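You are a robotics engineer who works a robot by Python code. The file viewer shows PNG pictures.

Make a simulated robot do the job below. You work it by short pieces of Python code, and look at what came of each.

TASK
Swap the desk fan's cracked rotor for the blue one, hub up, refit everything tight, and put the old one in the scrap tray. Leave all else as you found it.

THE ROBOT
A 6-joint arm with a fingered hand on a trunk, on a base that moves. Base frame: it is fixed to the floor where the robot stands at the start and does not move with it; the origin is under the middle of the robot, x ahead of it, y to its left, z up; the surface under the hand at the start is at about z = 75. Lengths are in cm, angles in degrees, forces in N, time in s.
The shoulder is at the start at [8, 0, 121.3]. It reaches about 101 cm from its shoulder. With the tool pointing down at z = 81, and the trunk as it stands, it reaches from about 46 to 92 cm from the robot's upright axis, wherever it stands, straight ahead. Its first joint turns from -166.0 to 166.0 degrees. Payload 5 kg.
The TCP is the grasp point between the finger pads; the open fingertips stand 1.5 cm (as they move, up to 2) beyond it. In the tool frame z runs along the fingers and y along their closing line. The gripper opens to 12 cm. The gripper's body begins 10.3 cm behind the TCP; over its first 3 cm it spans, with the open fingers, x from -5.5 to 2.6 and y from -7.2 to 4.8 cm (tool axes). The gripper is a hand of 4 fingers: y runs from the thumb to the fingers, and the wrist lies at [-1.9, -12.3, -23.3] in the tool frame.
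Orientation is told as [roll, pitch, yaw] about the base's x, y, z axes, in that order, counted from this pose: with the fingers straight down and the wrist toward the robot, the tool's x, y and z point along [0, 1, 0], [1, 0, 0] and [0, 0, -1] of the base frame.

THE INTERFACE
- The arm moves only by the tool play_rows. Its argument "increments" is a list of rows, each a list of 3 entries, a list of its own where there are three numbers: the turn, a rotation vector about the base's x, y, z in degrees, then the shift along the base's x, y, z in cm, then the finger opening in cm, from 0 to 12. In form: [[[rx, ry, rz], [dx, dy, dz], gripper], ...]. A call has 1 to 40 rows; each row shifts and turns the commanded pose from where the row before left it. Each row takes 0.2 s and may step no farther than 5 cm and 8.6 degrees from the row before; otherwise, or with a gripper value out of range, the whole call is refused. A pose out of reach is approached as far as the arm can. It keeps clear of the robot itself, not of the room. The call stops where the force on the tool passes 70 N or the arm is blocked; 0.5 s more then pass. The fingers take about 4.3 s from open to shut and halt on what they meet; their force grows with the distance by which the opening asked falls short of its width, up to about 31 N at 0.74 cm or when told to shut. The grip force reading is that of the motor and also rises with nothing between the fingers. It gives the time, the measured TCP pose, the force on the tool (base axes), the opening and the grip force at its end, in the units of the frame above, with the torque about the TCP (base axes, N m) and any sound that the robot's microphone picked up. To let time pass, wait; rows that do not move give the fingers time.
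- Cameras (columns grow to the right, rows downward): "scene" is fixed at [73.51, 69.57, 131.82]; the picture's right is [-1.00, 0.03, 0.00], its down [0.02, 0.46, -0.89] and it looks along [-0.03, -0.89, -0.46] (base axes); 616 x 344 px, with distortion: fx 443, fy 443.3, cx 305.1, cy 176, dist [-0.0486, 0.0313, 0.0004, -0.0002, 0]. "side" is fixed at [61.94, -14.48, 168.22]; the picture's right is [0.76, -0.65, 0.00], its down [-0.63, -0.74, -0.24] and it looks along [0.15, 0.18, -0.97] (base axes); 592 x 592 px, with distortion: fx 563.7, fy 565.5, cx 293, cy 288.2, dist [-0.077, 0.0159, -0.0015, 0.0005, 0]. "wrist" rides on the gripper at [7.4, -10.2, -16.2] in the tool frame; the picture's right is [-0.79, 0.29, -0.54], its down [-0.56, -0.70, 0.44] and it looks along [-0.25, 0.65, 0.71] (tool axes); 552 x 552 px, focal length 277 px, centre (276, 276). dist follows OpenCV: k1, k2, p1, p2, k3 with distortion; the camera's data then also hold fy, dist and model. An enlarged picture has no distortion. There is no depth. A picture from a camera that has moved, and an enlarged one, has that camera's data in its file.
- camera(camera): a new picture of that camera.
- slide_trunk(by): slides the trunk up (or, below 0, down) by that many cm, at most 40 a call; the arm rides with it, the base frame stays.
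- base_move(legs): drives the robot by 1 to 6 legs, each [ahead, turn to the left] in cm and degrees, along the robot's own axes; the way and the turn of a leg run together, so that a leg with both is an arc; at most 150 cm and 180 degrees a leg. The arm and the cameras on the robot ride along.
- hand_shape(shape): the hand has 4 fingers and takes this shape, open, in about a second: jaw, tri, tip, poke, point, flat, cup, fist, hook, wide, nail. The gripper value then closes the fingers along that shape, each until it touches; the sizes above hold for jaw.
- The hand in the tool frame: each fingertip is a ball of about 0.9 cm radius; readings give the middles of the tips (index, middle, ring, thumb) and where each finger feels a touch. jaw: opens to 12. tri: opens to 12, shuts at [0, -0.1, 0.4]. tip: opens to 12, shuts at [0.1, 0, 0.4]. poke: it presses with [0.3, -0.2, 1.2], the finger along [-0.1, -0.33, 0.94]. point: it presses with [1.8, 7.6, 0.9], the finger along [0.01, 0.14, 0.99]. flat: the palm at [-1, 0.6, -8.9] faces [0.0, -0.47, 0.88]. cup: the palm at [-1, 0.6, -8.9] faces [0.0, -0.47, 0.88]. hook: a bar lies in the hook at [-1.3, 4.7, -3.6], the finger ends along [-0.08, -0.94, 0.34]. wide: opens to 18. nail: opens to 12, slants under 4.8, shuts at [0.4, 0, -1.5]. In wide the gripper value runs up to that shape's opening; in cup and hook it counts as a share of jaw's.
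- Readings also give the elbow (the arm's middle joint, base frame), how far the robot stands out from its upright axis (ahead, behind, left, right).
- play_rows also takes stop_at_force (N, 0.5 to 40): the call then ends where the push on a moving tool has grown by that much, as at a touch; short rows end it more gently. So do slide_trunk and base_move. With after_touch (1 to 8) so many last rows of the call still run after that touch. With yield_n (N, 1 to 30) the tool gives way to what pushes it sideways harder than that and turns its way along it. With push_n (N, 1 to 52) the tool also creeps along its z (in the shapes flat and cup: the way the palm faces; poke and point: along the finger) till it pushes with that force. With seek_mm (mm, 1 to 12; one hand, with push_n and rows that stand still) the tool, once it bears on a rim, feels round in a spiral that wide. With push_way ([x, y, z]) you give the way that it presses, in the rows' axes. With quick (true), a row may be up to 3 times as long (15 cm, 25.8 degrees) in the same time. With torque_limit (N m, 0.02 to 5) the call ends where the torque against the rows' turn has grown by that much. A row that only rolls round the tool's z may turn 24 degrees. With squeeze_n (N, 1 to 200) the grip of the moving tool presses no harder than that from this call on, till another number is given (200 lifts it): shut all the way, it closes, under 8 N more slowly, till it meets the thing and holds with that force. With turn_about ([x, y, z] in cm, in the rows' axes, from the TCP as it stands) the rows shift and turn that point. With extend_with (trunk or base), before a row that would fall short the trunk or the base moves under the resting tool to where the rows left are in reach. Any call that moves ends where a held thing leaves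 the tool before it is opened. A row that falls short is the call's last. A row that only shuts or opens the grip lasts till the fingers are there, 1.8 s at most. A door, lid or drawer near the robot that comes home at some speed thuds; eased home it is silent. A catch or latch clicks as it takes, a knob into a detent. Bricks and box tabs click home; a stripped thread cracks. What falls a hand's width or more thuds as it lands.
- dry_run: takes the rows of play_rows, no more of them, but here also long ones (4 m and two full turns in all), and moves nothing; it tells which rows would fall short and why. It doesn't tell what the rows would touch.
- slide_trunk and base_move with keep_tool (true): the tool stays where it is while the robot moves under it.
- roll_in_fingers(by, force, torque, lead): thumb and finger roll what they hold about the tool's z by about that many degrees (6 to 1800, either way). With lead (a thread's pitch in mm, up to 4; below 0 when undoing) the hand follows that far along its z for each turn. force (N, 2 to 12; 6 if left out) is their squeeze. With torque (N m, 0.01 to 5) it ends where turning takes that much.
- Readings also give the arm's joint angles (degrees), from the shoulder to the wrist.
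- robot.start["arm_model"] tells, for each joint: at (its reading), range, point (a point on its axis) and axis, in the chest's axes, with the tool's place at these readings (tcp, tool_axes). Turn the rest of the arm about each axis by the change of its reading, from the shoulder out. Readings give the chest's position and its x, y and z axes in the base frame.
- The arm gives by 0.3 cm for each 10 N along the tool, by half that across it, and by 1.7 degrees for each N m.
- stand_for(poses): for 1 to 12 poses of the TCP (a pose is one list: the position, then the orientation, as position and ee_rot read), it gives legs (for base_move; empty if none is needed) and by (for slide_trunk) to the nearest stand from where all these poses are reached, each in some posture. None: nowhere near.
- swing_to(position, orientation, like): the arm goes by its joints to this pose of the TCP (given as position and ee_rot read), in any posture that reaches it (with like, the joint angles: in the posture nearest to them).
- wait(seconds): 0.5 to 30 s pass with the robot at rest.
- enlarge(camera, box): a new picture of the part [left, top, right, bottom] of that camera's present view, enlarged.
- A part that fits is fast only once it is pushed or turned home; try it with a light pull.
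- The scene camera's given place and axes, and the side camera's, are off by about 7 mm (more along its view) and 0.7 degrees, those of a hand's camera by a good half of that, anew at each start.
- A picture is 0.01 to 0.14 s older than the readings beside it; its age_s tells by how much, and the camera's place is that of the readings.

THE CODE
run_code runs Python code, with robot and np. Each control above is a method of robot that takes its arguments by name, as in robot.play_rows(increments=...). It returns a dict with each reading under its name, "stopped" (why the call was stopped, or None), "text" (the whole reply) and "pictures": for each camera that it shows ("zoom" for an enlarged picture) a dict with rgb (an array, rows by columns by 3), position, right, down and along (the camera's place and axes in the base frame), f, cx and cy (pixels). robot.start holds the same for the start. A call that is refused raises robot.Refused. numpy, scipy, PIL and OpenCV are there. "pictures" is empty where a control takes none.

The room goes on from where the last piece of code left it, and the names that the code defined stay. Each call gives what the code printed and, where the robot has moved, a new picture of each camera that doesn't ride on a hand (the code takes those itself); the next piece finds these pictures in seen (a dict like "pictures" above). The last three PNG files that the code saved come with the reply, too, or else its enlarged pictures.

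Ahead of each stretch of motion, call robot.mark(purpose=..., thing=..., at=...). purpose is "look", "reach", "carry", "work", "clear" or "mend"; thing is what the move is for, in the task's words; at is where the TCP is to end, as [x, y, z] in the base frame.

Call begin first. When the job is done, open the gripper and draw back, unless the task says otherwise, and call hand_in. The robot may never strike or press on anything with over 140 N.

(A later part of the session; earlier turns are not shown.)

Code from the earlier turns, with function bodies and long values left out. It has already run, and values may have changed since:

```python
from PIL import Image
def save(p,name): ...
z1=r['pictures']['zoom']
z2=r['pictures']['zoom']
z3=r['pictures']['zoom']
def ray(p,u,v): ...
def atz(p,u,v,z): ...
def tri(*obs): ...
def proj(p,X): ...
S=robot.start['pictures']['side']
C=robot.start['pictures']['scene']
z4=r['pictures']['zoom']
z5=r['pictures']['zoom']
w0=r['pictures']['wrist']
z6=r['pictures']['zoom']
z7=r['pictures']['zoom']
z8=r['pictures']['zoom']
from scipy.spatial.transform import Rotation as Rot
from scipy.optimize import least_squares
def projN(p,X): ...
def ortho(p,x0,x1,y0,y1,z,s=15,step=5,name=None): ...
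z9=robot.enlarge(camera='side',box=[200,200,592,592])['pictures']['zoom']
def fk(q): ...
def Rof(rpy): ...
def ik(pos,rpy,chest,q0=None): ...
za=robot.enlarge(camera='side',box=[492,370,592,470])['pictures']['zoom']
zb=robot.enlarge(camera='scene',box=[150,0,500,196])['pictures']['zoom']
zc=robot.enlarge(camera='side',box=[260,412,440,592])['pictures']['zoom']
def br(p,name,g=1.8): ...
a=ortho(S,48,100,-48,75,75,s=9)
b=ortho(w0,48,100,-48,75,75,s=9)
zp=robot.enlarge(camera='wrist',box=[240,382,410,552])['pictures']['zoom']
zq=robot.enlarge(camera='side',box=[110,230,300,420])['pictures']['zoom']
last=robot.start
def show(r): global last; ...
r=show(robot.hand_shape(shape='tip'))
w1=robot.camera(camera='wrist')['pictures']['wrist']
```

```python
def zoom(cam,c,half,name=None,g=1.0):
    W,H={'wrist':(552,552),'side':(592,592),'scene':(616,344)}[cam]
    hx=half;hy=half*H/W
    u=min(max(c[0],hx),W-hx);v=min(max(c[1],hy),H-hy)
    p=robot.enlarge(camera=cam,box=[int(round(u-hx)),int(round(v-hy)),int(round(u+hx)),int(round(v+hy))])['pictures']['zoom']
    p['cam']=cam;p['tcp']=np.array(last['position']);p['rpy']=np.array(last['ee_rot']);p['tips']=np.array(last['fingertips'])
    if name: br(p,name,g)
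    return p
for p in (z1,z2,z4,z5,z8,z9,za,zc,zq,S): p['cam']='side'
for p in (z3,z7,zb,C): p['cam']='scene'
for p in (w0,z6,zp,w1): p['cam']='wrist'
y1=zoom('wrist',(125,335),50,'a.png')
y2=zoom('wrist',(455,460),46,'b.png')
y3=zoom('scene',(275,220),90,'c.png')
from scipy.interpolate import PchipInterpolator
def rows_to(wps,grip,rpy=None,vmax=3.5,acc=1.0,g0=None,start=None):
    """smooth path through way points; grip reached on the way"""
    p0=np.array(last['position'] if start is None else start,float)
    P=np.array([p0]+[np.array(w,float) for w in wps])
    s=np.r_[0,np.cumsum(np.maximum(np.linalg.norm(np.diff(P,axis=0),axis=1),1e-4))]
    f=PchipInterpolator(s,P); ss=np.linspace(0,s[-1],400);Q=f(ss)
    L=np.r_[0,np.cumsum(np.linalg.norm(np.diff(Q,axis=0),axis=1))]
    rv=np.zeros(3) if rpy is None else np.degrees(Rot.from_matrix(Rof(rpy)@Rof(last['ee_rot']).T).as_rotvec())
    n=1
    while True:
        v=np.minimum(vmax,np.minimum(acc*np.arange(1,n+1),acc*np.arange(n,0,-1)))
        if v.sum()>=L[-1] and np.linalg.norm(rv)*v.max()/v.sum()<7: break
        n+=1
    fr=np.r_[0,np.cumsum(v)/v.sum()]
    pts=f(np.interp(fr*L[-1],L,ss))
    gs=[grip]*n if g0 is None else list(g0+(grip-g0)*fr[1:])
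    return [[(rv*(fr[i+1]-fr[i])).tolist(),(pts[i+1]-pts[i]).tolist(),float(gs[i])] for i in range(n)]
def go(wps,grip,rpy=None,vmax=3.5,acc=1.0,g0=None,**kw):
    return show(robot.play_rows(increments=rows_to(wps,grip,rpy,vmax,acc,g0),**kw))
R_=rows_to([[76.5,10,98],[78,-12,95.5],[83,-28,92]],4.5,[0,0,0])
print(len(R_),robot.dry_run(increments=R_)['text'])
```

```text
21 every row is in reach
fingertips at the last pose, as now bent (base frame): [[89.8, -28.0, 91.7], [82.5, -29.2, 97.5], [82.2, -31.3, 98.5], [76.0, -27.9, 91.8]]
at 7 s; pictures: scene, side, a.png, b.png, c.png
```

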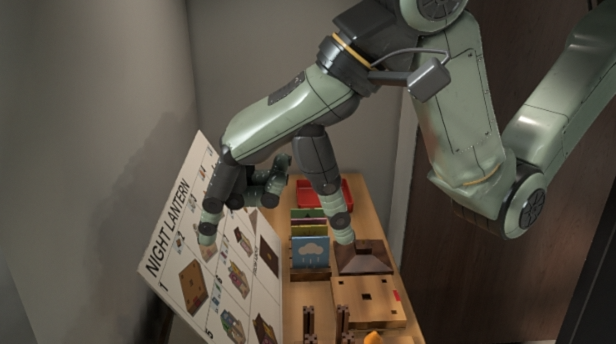

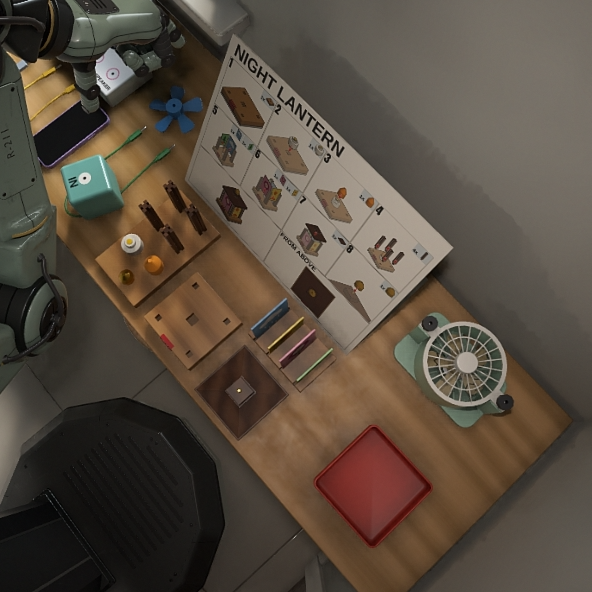

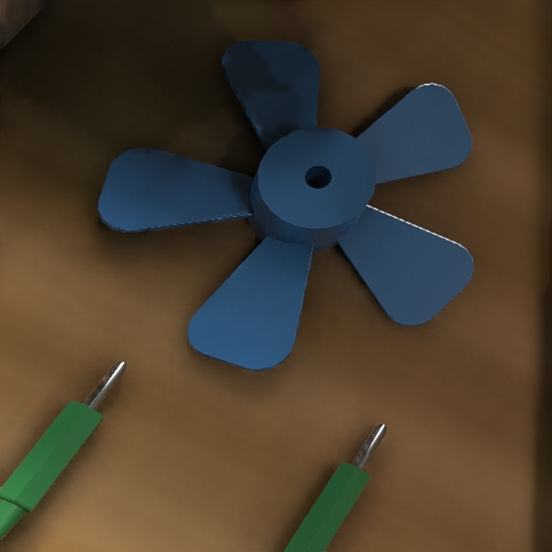

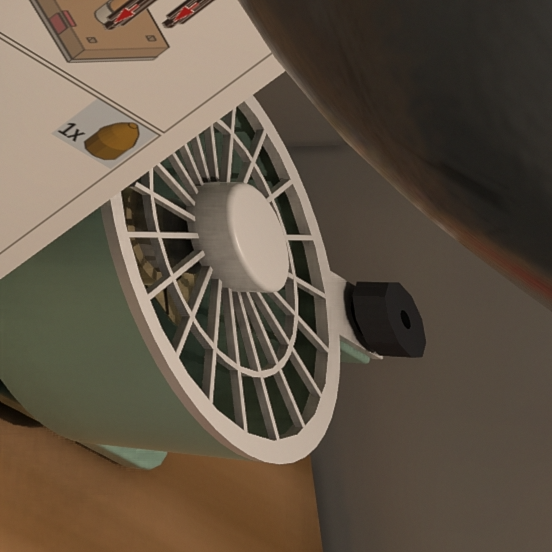

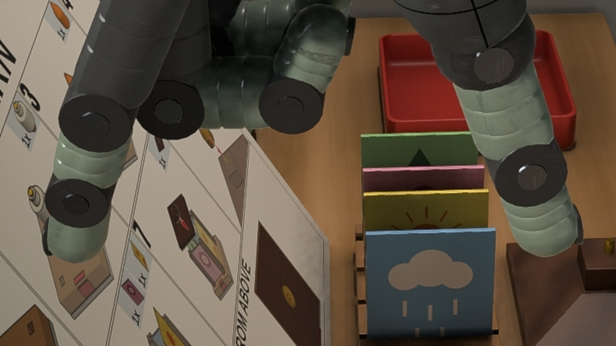

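```python
robot.mark(purpose='reach',thing='far guard nut of the desk fan',at=[87.8,-32.5,84.6])
r=go([[76.5,10,98],[78.5,-13,95],[85,-28,91.5],[87.7,-32.4,88.5]],4.2,[0,0,0],vmax=4)
print(r['fingertips'],r['chest position'],r['joint angles'])
w2=robot.camera(camera='wrist')['pictures']['wrist'];w2['cam']='wrist';save(w2,'a.png')
y4=zoom('scene',proj(C,[87.7,-32.4,86.5]),40,'b.png',1.3)
y5=zoom('side',proj(S,[87.7,-32.4,86.5]),50,'c.png',1.3)
```

```text
{'stopped': None, 't': 11.4, 'position': [87.74, -32.49, 88.67], 'ee_rot': [0.2, 0.2, 0.1], 'ft_force': [0.5, -0.2, 0.2], 'wrist_torque': [0.01, -0.01, -0.04], 'width': 4.09, 'grasp_force': 0.2}
[[0.05, 3.0, 0.5], [-1.1, -0.43, -5.64], [-3.33, -0.8, -6.5], [-0.03, -3.2, 0.27]] [10.9, -0.04, 128.37] [31.3, 48.2, 0.0, 61.5, 18.7, -77.9, -30.0]
at 11 s; pictures: scene, side, a.png, b.png, c.png
```

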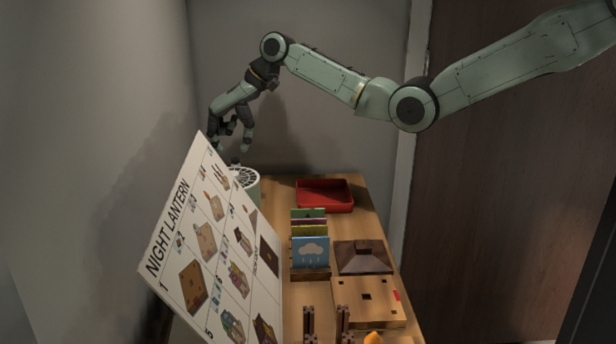

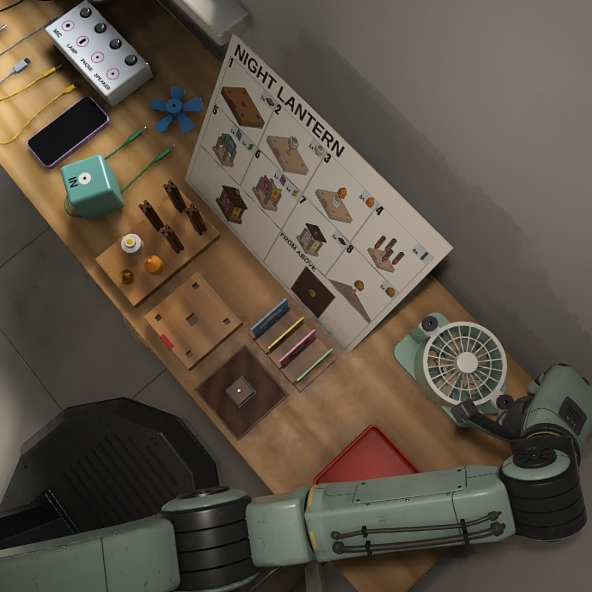

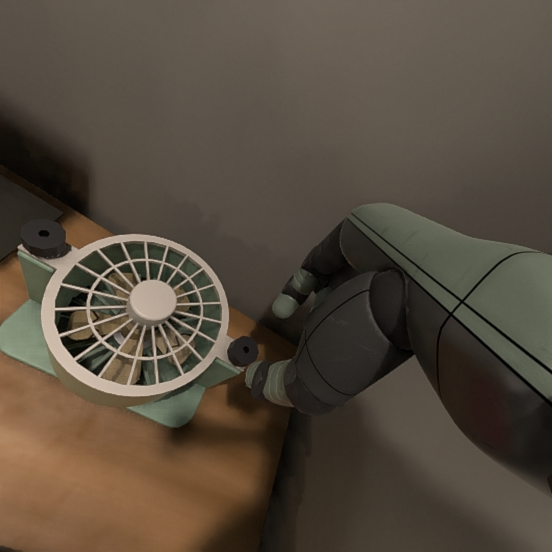

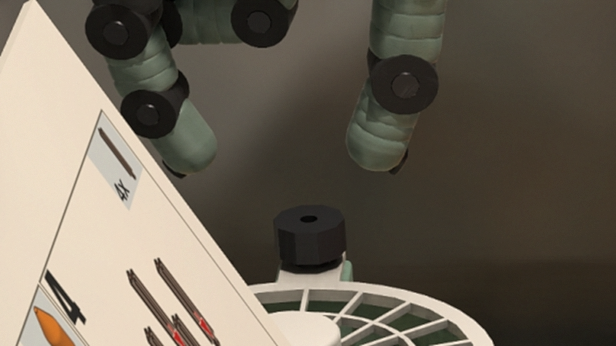

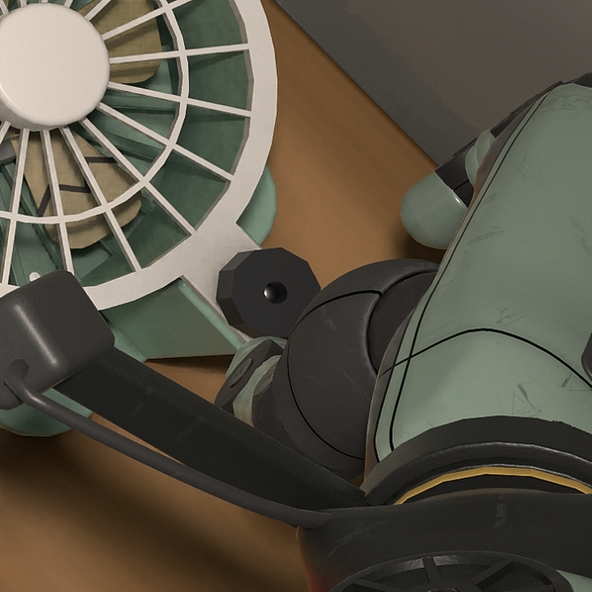

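```python
y6=zoom('wrist',(262,345),60,'a.png',1.5)
y7=zoom('wrist',(100,275),85,'b.png',1.4)
y8=zoom('wrist',(150,320),90,'c.png',1.4)
def tipsW(p): return p['tcp']+(Rof(p['rpy'])@p['tips'].T).T
for p in (y3,y4,y5,y6): print([proj(p,t) for t in tipsW(p)[[0,3]]], .9*p['f']/((tipsW(p)[0]-p['position'])@p['along']))
```

```text
[array([ 96.47, 215.7 ]), array([559.17, 207.11])] 30.25383175577273
[array([207.31, 126.26]), array([398.96, 115.4 ])] 27.763818149523587
[array([406.31, 207.14]), array([237.78, 376.61])] 36.20467722553269
[array([376.67,  97.67]), array([274.12, 427.7 ])] 50.96350195236629
at 11 s; pictures: a.png, b.png, c.png
```

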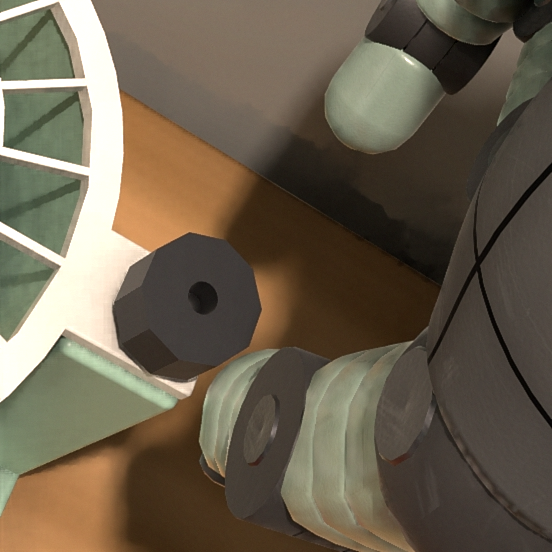

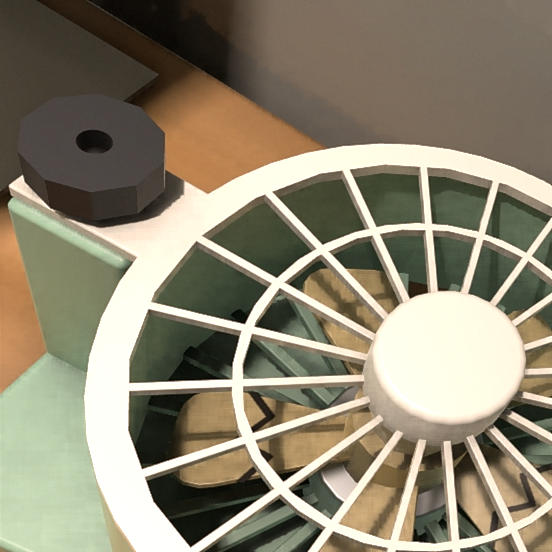

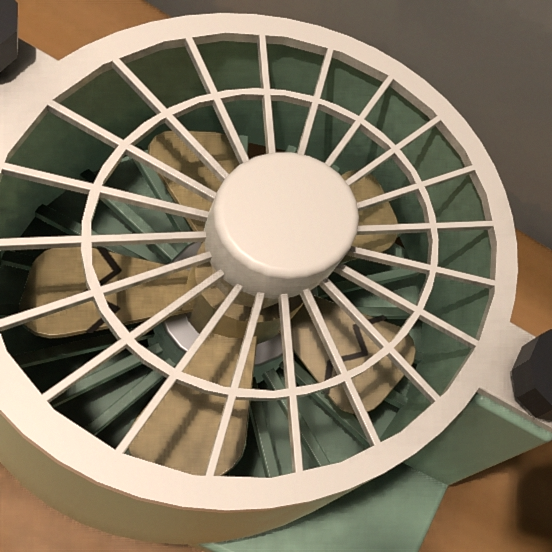

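```python
CAL={k:np.zeros(6) for k in ('side','scene','wrist')}
def fix(p,cal=None):
    c=(cal or CAL)[p['cam']]
    M=np.array([p['right'],p['down'],p['along']],float).T
    M2=M@Rot.from_rotvec(np.radians(c[3:])).as_matrix()
    q=dict(p);q['position']=np.array(p['position'])+M@c[:3];q['right'],q['down'],q['along']=M2.T
    return q
KNOWN=[(y3,tipsW(y3)[0],78,232,4),(y3,tipsW(y3)[3],545,224,4),(y4,tipsW(y4)[0],189,146,3),(y4,tipsW(y4)[3],375,143,3),(y5,tipsW(y5)[0],438,212,3),(y6,tipsW(y6)[0],375,103,4)]
OBS={'nutB':[(z1,474,418),(z7,265.5,90.5),(y2,405.5,320),(y4,309,219),(y5,275,292),(y6,203,297)],
'nutA':[(z1,175,111),(y7,94,141)],
'hub':[(z4,294,291),(y7,449,356),(y8,286,215),(y2,258,237)],
'blue':[(z2,291.5,272.5),(z6,299,248),(y1,318,177)],
'plug':[(z2,299,504),(z6,368,502),(y1,384,424)],
'plug2':[(z6,120,411),(y1,124,362)],
'pl1':[(zq,415,290),(zp,336,231)],'pl2':[(zq,246,430),(zp,304,544)],'pl3':[(zq,108,270),(zp,80,457)],
'st':[(z8,531,92),(w0,347,169),(C,138,268),(w1,294,249)],
'st2':[(S,453,247),(C,199,130)],
'IN':[(z8,203.5,409),(w0,133.5,372),(w1,50,491)],
'plh':[(zq,260,276),(zp,226,330),(C,366.5,296.5)]}
def bundle():
    global CAL,PT
    names=list(OBS);cams=['side','scene','wrist']
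    x0=np.r_[np.concatenate([CAL[c] for c in cams]),np.concatenate([tri(*[(fix(p),u,v) for p,u,v in OBS[n]])[0] for n in names])]
    sig=np.r_[[.5,.5,.9,.5,.5,.5]*2,[.25,.25,.4,.25,.25,.25]]
    def res(x):
        cal={c:x[6*i:6*i+6] for i,c in enumerate(cams)};out=list(x[:18]/sig)
        for p,X,u,v,s in KNOWN:
            a,b=projN(fix(p,cal),X);out+=[(a-u)/s,(b-v)/s]
        for i,n in enumerate(names):
            for p,u,v in OBS[n]:
                a,b=projN(fix(p,cal),x[18+3*i:21+3*i]);s=(3 if n=='hub' else 1.5) if p['f']>600 else 1;out+=[(a-u)/s,(b-v)/s]
        return np.array(out)
    s=least_squares(res,x0,loss='soft_l1');cov=np.linalg.inv(s.jac.T@s.jac);sd=np.sqrt(np.diag(cov))
    CAL={c:s.x[6*i:6*i+6] for i,c in enumerate(cams)};PT={n:s.x[18+3*i:21+3*i] for i,n in enumerate(names)}
    print(CAL)
    for i,n in enumerate(names): print(n,PT[n],sd[18+3*i:21+3*i])
    print(s.fun[18:].round(1))
bundle()
```

```text
{'side': array([-0.46, -0.55,  0.21, -0.27, -0.15,  0.21]), 'scene': array([ 0.3 , -0.1 ,  0.34,  0.41,  0.16, -0.41]), 'wrist': array([ 0.12, -0.2 , -0.52, -0.1 , -0.13, -0.01])}
nutB [ 86.9  -31.62  85.99] [0.07 0.08 0.12]
nutA [ 86.49 -15.99  86.14] [0.13 0.11 0.25]
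hub [ 86.68 -23.74  85.67] [0.1  0.1  0.16]
blue [81.84 42.87 77.3 ] [0.15 0.13 0.21]
plug [77.44 37.51 75.39] [0.14 0.12 0.2 ]
plug2 [75.85 43.97 75.31] [0.18 0.12 0.28]
pl1 [65.86  3.81 77.47] [0.12 0.13 0.18]
pl2 [54.4   3.81 77.75] [0.12 0.15 0.19]
pl3 [54.16 15.23 77.72] [0.12 0.13 0.2 ]
st [ 89.51  31.15 101.63] [0.15 0.14 0.18]
st2 [ 90.63 -10.57 101.58] [0.16 0.19 0.23]
IN [61.19 38.54 83.03] [0.14 0.12 0.27]
plh [59.98  9.66 77.83] [0.12 0.15 0.19]
[-0.1 -0.7 -0.1 -0.  -0.3  0.7  1.8 -1.4  0.5 -0.5 -0.8  0.1  0.1 -0.3
 -0.1  0.1  0.1  0.4 -0.1  0.   0.2 -0.1 -0.1  0.1 -0.1  0.1  0.  -0.
 -2.   0.1  0.6 -0.1  0.6 -0.6 -0.3  0.5  0.4 -0.  -0.1 -0.9 -0.1  1.
  0.4 -0.1 -0.1 -0.7 -0.1  1.  -0.7 -0.5  0.7  0.5  0.3 -0.4 -0.1  0.4
 -0.8  0.8  0.1 -0.6 -0.1  0.1  0.  -0.1  0.3 -0.5  0.1 -0.7  0.5  0.8
  0.4  1.2 -0.2  0.2 -0.5 -0.2  0.   0.3 -0.1 -0.6  0.   0.2 -0.8  0.9
  0.1 -0.6 -0.3  0. ]
at 11 s; pictures: none, as the robot has not moved
```

```python
robot.mark(purpose='reach',thing='far guard nut of the desk fan',at=[86.95,-31.62,85.85])
r=go([[86.98,-31.62,85.85]],3.4,[0,0,0],vmax=1.5,acc=.6)
print(r['fingertips'])
def look3(X,hw=60,hs=35,g=1.4):
    w=robot.camera(camera='wrist')['pictures']['wrist'];w['cam']='wrist'
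    a=zoom('wrist',proj(fix(w),X),hw,'a.png',g)
    b=zoom('scene',proj(fix(C),X),hs,'b.png',g)
    c=zoom('side',proj(fix(S),X),50,'c.png',g)
    return a,b,c
L1=look3(PT['nutB'])
for p in L1: print(proj(fix(p),PT['nutB']),[proj(fix(p),t) for t in tipsW(p)[[0,3]]])
```

```text
{'stopped': None, 't': 12.6, 'position': [87.17, -31.58, 85.71], 'ee_rot': [0.0, 0.0, -0.1], 'ft_force': [0.5, -0.6, 1.1], 'wrist_torque': [-0.01, -0.03, 0.01], 'width': 3.15, 'grasp_force': 0.1}
[[0.14, 2.52, 0.47], [-1.1, -0.43, -5.64], [-3.27, -0.82, -6.64], [-0.03, -2.73, 0.38]]
[274.14 277.21] [array([289.57, 149.62]), array([201.42, 428.29])]
[308.98 172.88] [array([211.22, 200.15]), array([397.15, 193.57])]
[292.91 291.81] [array([353.12, 214.85]), array([215.05, 356.73])]
at 13 s; pictures: scene, side, a.png, b.png, c.png
```

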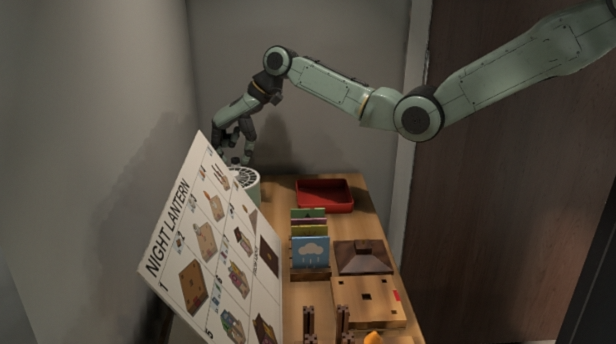

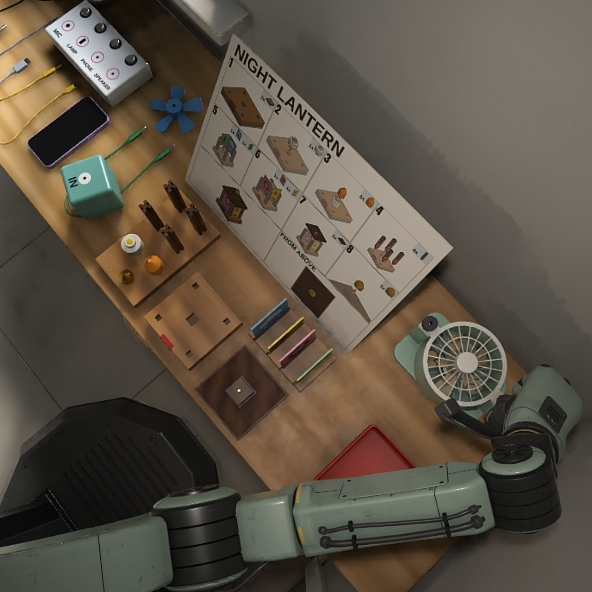

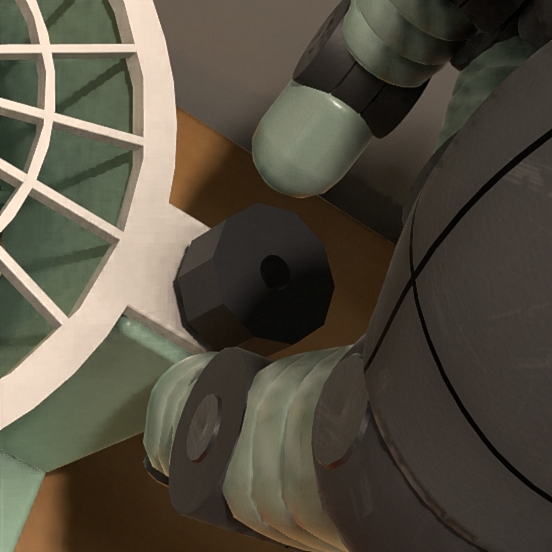

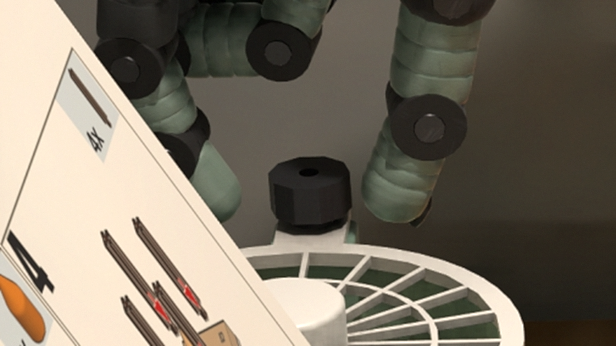

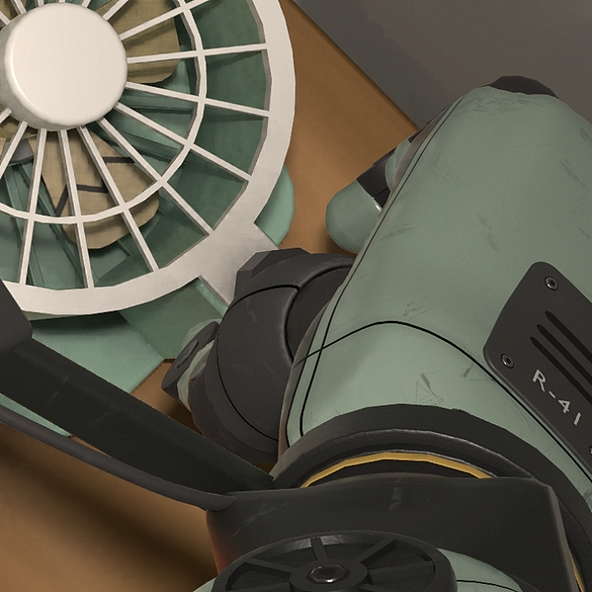

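```python
robot.mark(purpose='work',thing='far guard nut of the desk fan',at=[87.0,-31.6,86.0])
r=show(robot.play_rows(increments=[[[0,0,0],[-.15,-.04,.1],2.8]]))
r=show(robot.roll_in_fingers(by=-360,force=10,lead=-1.5));print(r['text'])
L2=look3(PT['nutB'])
```

```text
{'stopped': None, 't': 13.3, 'position': [86.8, -31.54, 85.74], 'ee_rot': [0.0, 0.0, -0.1], 'ft_force': [-0.3, -0.2, 1.2], 'wrist_torque': [0.03, 0.01, 0.03], 'width': 2.63, 'grasp_force': 0.0}
{'stopped': None, 't': 84.4, 'position': [87.15, -31.55, 86.07], 'ee_rot': [-0.4, 0.3, -0.6], 'ft_force': [0.1, 0.6, -0.3], 'wrist_torque': [0.01, -0.02, -0.01], 'width': 4.72, 'grasp_force': 0.1}
t: 84.4
position: [87.15, -31.55, 86.07]
ee_rot: [-0.4, 0.3, -0.6]
ft_force: [0.1, 0.6, -0.3]
mean force: [-0.07, 0.48, -0.02]
wrist_torque: [0.01, -0.02, -0.01]
width: 4.72
grasp_force: 0.1
shape: tip
fingertips: [[-0.04, 3.37, 0.41], [-1.12, -0.54, -5.6], [-3.3, -0.86, -6.57], [0.05, -3.32, 0.43]]
joint angles: [30.6, 45.0, 0.0, 63.5, 17.6, -76.1, -29.4]
elbow: [45.84, -15.99, 102.41]
trunk travel left (down, up): [-56.3, 27.7]
robot x, y, heading: [10.7, -0.1, -0.2]
stands out: [82.4, 29.6, 33.8, 38.5]
chest position: [10.88, -0.04, 128.37]
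chest axes: [[1.0, -0.0001, -0.0001], [0.0001, 1.0, 0.0001], [0.0001, -0.0001, 1.0]]
fingers rolled: -360.0
strokes: 6
at 84 s; pictures: scene, side, a.png, b.png, c.png
```

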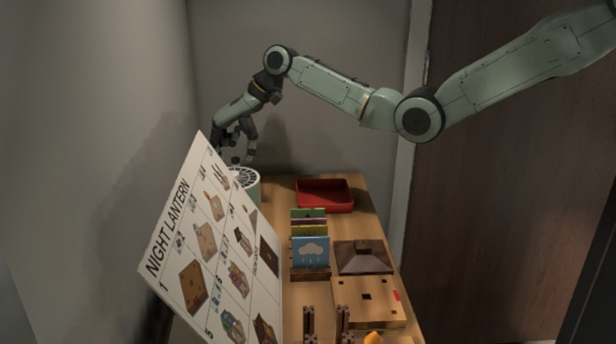

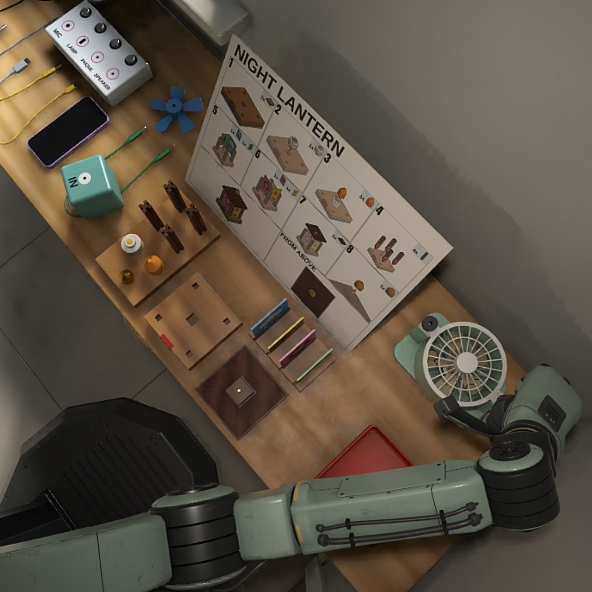

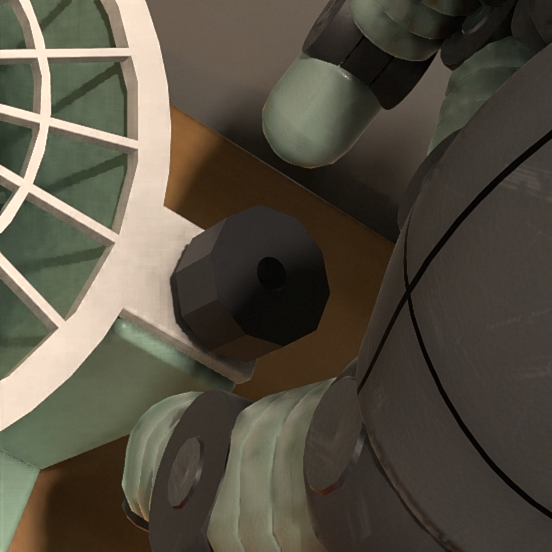

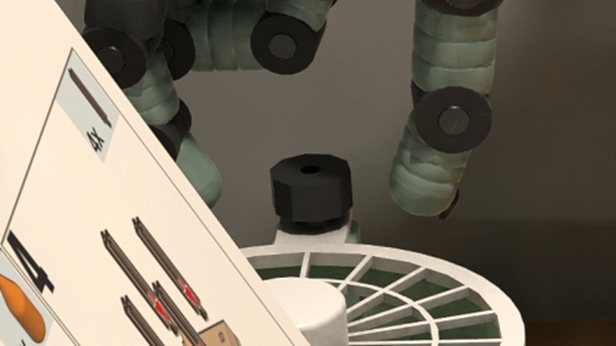

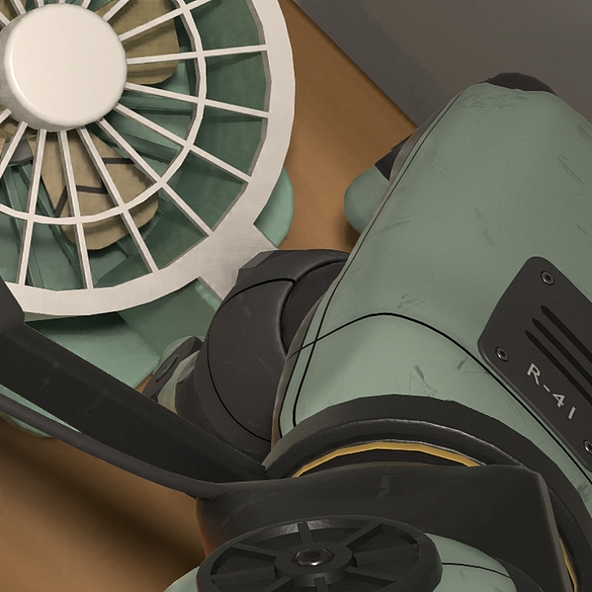

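```python
import time
t0=time.time()
r=show(robot.roll_in_fingers(by=-1440,force=8,lead=-1.0));print(r['text'][-200:]);print(time.time()-t0)
L3=look3(PT['nutB'])
```

```text
{'stopped': None, 't': 147.1, 'position': [86.86, -31.6, 86.07], 'ee_rot': [-1.0, -0.1, 19.0], 'ft_force': [-0.2, -0.9, 0.2], 'wrist_torque': [0.01, -0.03, 0.01], 'width': 2.29, 'grasp_force': 0.1}
 -0.1, -0.2]
stands out: [81.7, 29.6, 33.8, 43.1]
chest position: [10.88, -0.04, 128.37]
chest axes: [[1.0, 0.0, -0.0001], [0.0, 1.0, 0.0001], [0.0001, -0.0001, 1.0]]
fingers rolled: -380.0
strokes: 6
37.50168013572693
at 147 s; pictures: scene, side, a.png, b.png, c.png
```

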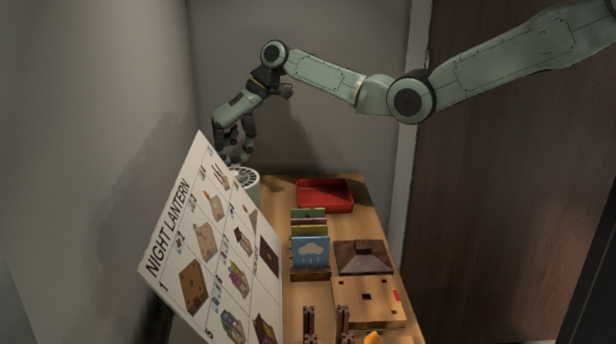

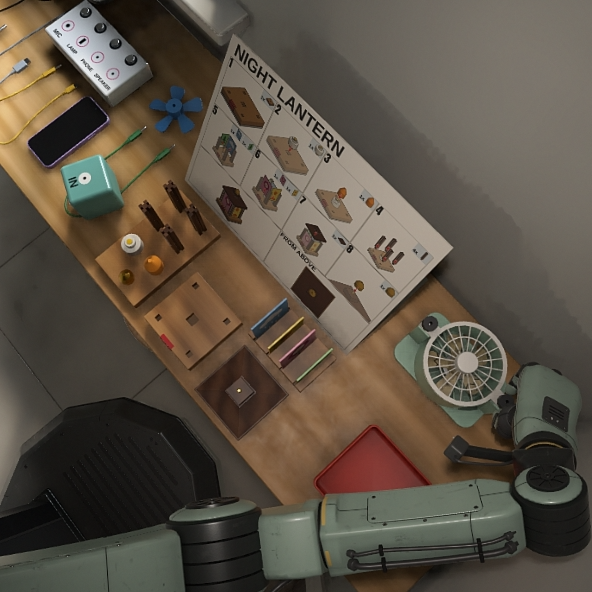

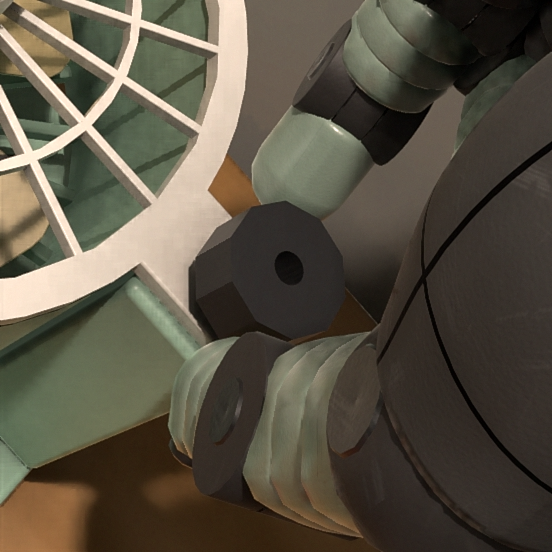

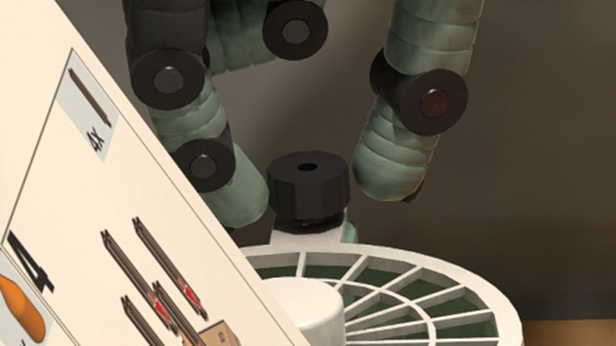

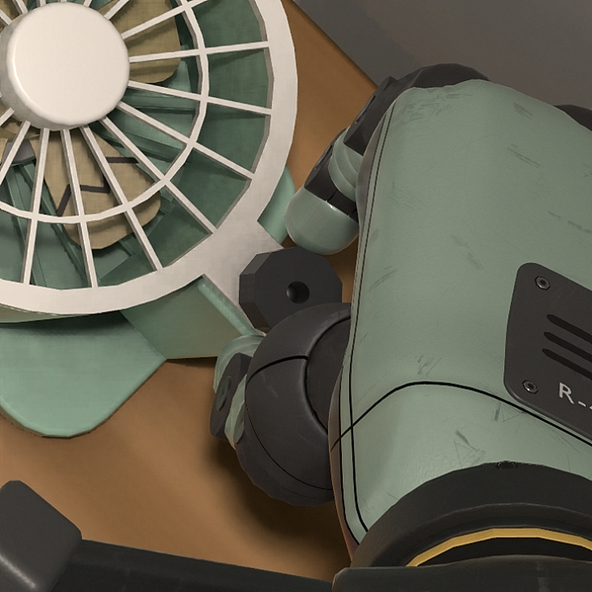

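```python
print(r['text']); print([k for k in r])
```

```text
t: 147.1
position: [86.86, -31.6, 86.07]
ee_rot: [-1.0, -0.1, 19.0]
ft_force: [-0.2, -0.9, 0.2]
mean force: [0.17, -0.17, 0.2]
wrist_torque: [0.01, -0.03, 0.01]
width: 2.29
grasp_force: 0.1
shape: tip
fingertips: [[0.12, 2.2, 0.46], [-1.07, -0.55, -6.03], [-3.34, -0.82, -6.86], [-0.13, -2.28, 0.38]]
joint angles: [33.1, 50.4, 0.0, 52.8, 28.4, -79.1, -51.9]
elbow: [47.17, -18.62, 105.68]
trunk travel left (down, up): [-56.3, 27.7]
robot x, y, heading: [10.7, -0.1, -0.2]
stands out: [81.7, 29.6, 33.8, 43.1]
chest position: [10.88, -0.04, 128.37]
chest axes: [[1.0, 0.0, -0.0001], [0.0, 1.0, 0.0001], [0.0001, -0.0001, 1.0]]
fingers rolled: -380.0
strokes: 6
['stopped', 'text', 't', 'position', 'ee_rot', 'ft_force', 'mean force', 'wrist_torque', 'width', 'grasp_force', 'shape', 'fingertips', 'joint angles', 'elbow', 'trunk travel left (down, up)', 'robot x, y, heading', 'stands out', 'chest position', 'chest axes', 'fingers rolled', 'strokes', 'pictures']
at 147 s; pictures: none, as the robot has not moved
```

```python
Z3=[0,0,0]
def show(r):
    global last; last=r
    skip={'text','shape','fingertips','joint angles','elbow','trunk travel left (down, up)','robot x, y, heading','stands out','chest position','chest axes','pictures'}
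    print({k:v for k,v in r.items() if k not in skip})
    return r
robot.mark(purpose='work',thing='far guard nut of the desk fan',at=[86.9,-31.6,86.6])
r=show(robot.play_rows(increments=[[Z3,Z3,0]]*3,squeeze_n=8));print(r['fingertips'])
r=show(robot.play_rows(increments=[[Z3,[0,0,.06],0]]*7+[[Z3,Z3,0]]*3,stop_at_force=2.5));print(r['fingertips'])
L4=look3(PT['nutB'])
```

```text
{'stopped': None, 't': 149.4, 'position': [86.87, -31.61, 86.05], 'ee_rot': [-1.0, -0.1, 19.2], 'ft_force': [2.1, 0.2, -0.1], 'mean force': [1.0, -0.11, 0.06], 'wrist_torque': [-0.01, -0.06, 0.02], 'width': 1.78, 'grasp_force': 8.3, 'touch': [[0.09, 1.24, 0.54], None, None, [0.11, -1.06, 0.28]], "joints allow a turn about the tool's z of": [120.0, -20.0]}
[[0.23, 1.84, 0.46], [-1.1, -0.26, -6.94], [-3.4, -0.52, -7.78], [0.01, -1.79, 0.3]]
{'stopped': "stopped in row 3: the force on the tool changed by as much as was asked; the commanded pose now lies on the row's line, as far along as the tool got", 't': 150.6, 'position': [86.83, -31.65, 86.06], 'ee_rot': [-1.0, -0.1, 19.0], 'ft_force': [0.0, 0.0, -0.3], 'wrist_torque': [-0.01, 0.05, 0.01], 'width': 1.77, 'grasp_force': 7.5, 'touch': [[0.12, 1.14, 0.48], None, None, [0.05, -1.04, 0.34]], "joints allow a turn about the tool's z of": [120.0, -20.0], 'stopped in row 3': "the force on the tool changed by as much as was asked; the commanded pose now lies on the row's line, as far along as the tool got"}
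[[0.23, 1.84, 0.46], [-1.1, -0.26, -6.94], [-3.4, -0.52, -7.78], [0.01, -1.79, 0.3]]
at 151 s; pictures: scene, side, a.png, b.png, c.png
```

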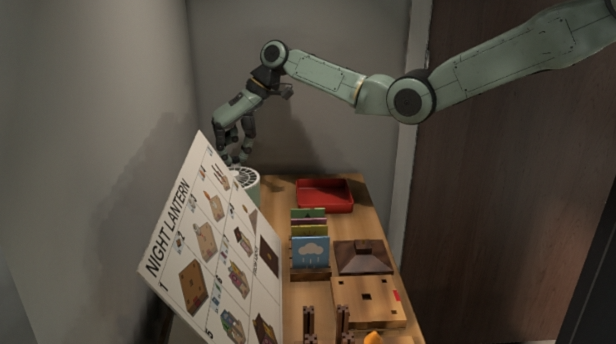

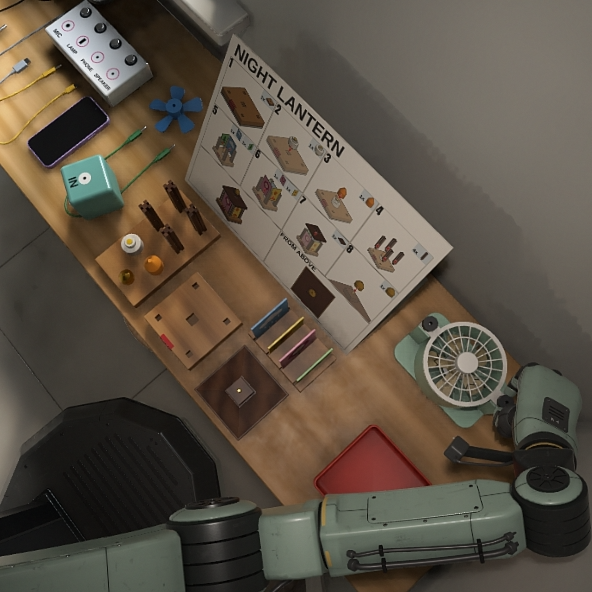

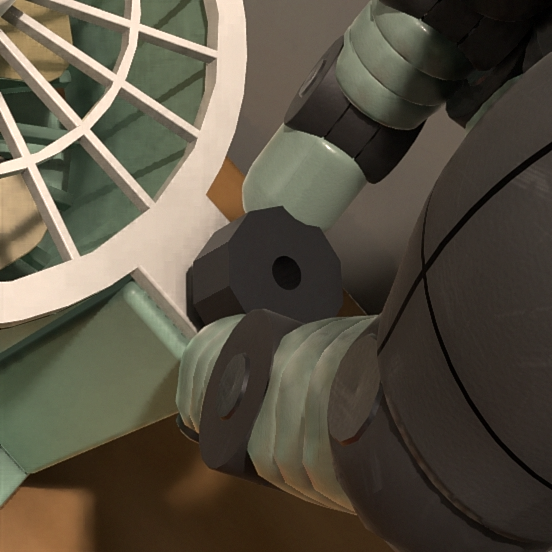

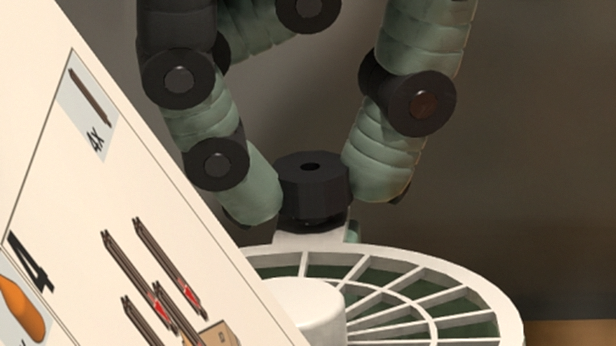

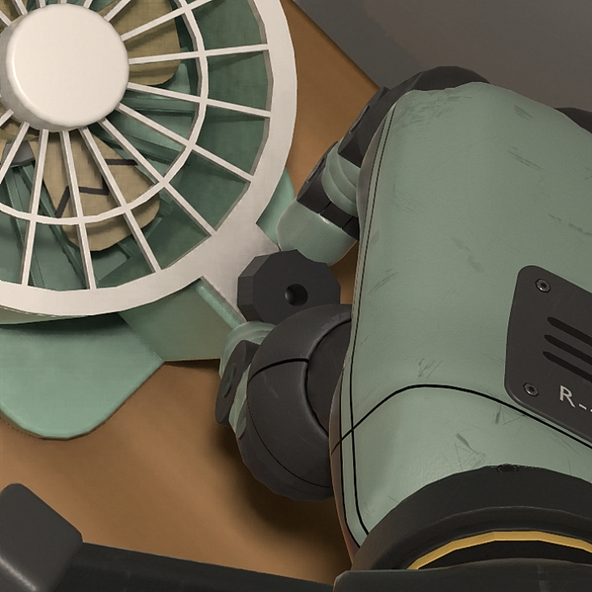

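```python
r=show(robot.play_rows(increments=[[Z3,[0,0,.05],0]]*3+[[Z3,Z3,0]]*4))
L4=look3(PT['nutB'])
```

```text
{'stopped': None, 't': 152.0, 'position': [86.67, -31.54, 85.96], 'ee_rot': [-1.0, -0.1, 19.2], 'ft_force': [2.4, 1.1, -0.3], 'mean force': [2.07, 1.2, 0.06], 'wrist_torque': [0.01, -0.01, 0.01], 'width': 1.77, 'grasp_force': 7.8, 'touch': [[0.09, 1.21, 0.46], None, None, [0.12, -1.02, 0.24]], "joints allow a turn about the tool's z of": [120.0, -20.0]}
at 152 s; pictures: scene, side, a.png, b.png, c.png
```

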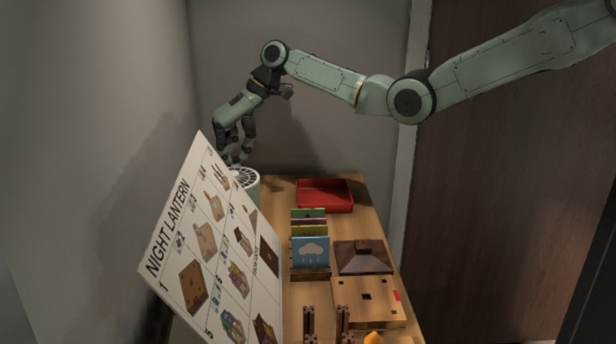

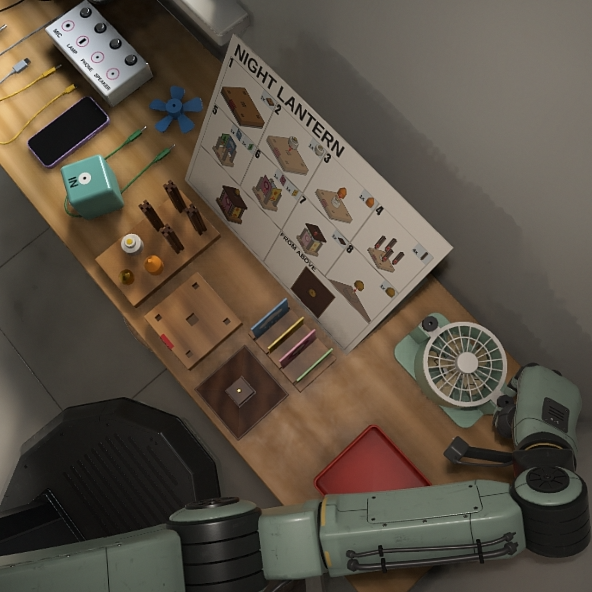

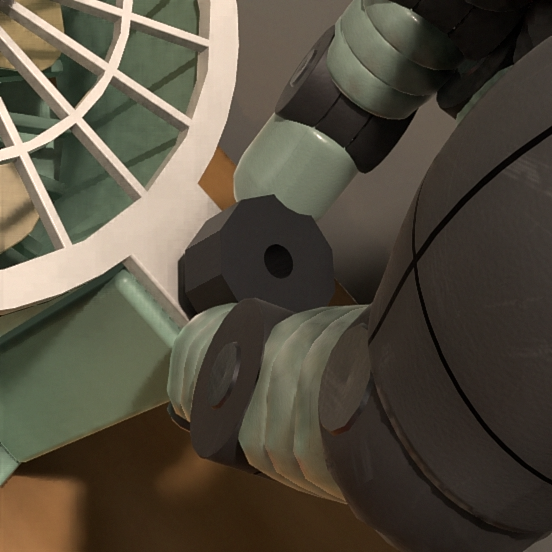

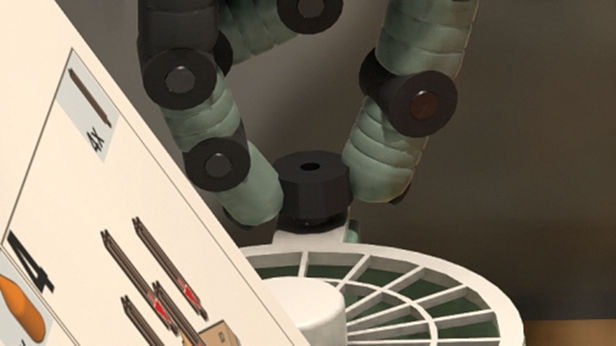

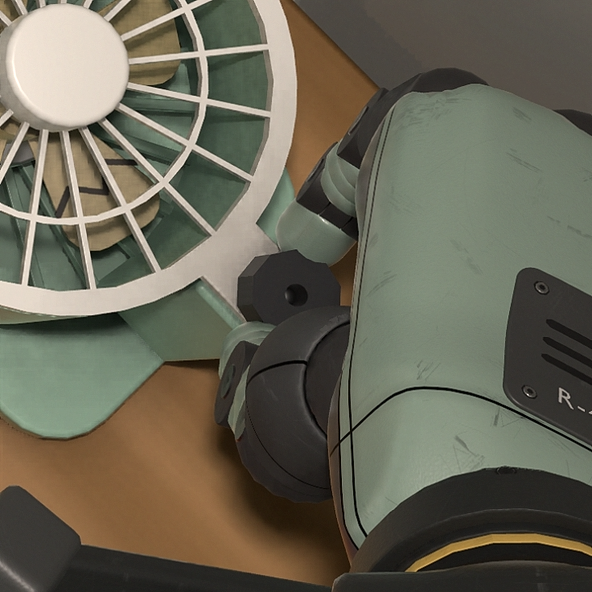

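```python
r=show(robot.play_rows(increments=[[Z3,[0.01,0,.08],0]]*5+[[Z3,Z3,0]]*4,stop_at_force=5))
L4=look3(PT['nutB'])
```

```text
{'stopped': "stopped in row 6: the force on the tool changed by as much as was asked; the commanded pose now lies on the row's line, as far along as the tool got", 't': 153.7, 'position': [86.85, -31.72, 86.09], 'ee_rot': [-1.0, -0.1, 18.9], 'ft_force': [0.5, -1.1, -4.2], 'wrist_torque': [-0.04, 0.02, -0.01], 'width': 1.88, 'grasp_force': 8.5, 'touch': [[0.17, 1.13, 0.48], None, None, [0.16, -1.08, 0.24]], "joints allow a turn about the tool's z of": [120.0, -20.0], 'stopped in row 6': "the force on the tool changed by as much as was asked; the commanded pose now lies on the row's line, as far along as the tool got"}
at 154 s; pictures: scene, side, a.png, b.png, c.png
```

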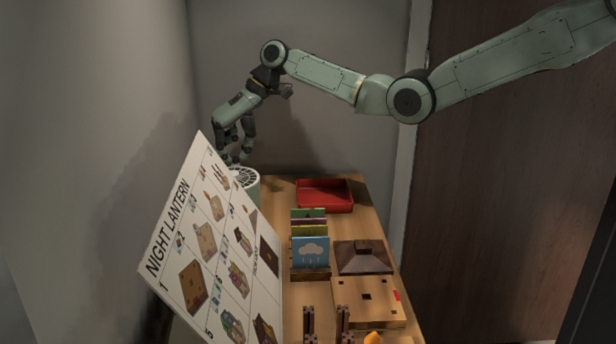

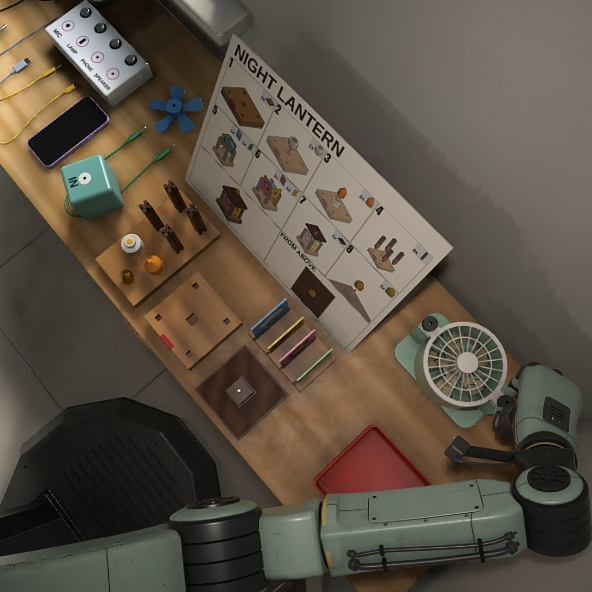

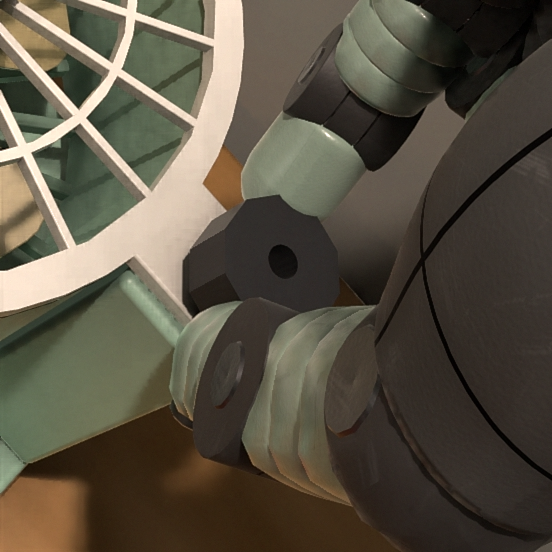

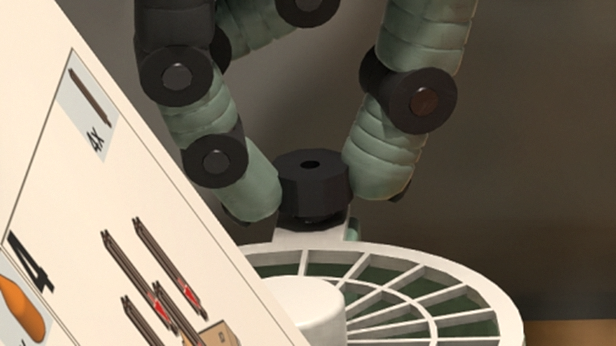

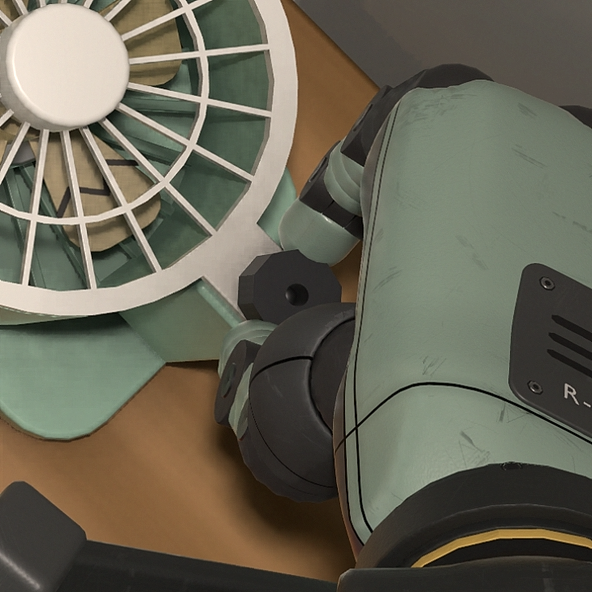

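```python
def brief(r):
    global last; last=r
    print('t',r['t'],'p',r['position'],'rot',r['ee_rot'],'F',r.get('mean force',r['ft_force']),'T',r['wrist_torque'],'w',r['width'],'g',r['grasp_force'],('STOP '+r['stopped'][:70]) if r['stopped'] else '',[ (k,v) for k,v in r.items() if 'sound' in k or 'heard' in k])
    return r
def prof(total,mx):
    n=int(np.ceil(abs(total)/mx))+1
    v=np.ones(n);v[0]=v[-1]=.5
    return total*v/v.sum()
def back(yaw,pos,op):
    """open, settle on pos upright, and roll the empty hand to yaw"""
    e=last['ee_rot']
    rv=np.degrees(Rot.from_matrix(Rof([0,0,e[2]])@Rof(e).T).as_rotvec())*.5
    rows=[[Z3,Z3,op],[rv.tolist(),(np.array(pos)-last['position']).tolist(),op]]+[[[0,0,float(a)],Z3,op] for a in prof(yaw-e[2],21)]
    return brief(robot.play_rows(increments=rows))
def grip(sq=8,n=1):
    return brief(robot.play_rows(increments=[[Z3,Z3,0]]*n,squeeze_n=sq))
def turn(a,dz=0,**kw):
    A=prof(a,8.5)
    return brief(robot.play_rows(increments=[[[0,0,float(x)],[0,0,float(dz*x/a)],0] for x in A]+[[Z3,Z3,0]]*2,**kw))
robot.mark(purpose='work',thing='far guard nut of the desk fan',at=[86.9,-31.6,86.1])
back(-78,[86.88,-31.62,85.8],3.6)
L5=look3(PT['nutB'])
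```

```text
t 158.1 p [87.02, -31.52, 86.0] rot [-0.6, -0.3, -77.8] F [0.3, -0.8, 0.2] T [-0.02, -0.02, -0.02] w 3.53 g 0.1  []
at 158 s; pictures: scene, side, a.png, b.png, c.png
```

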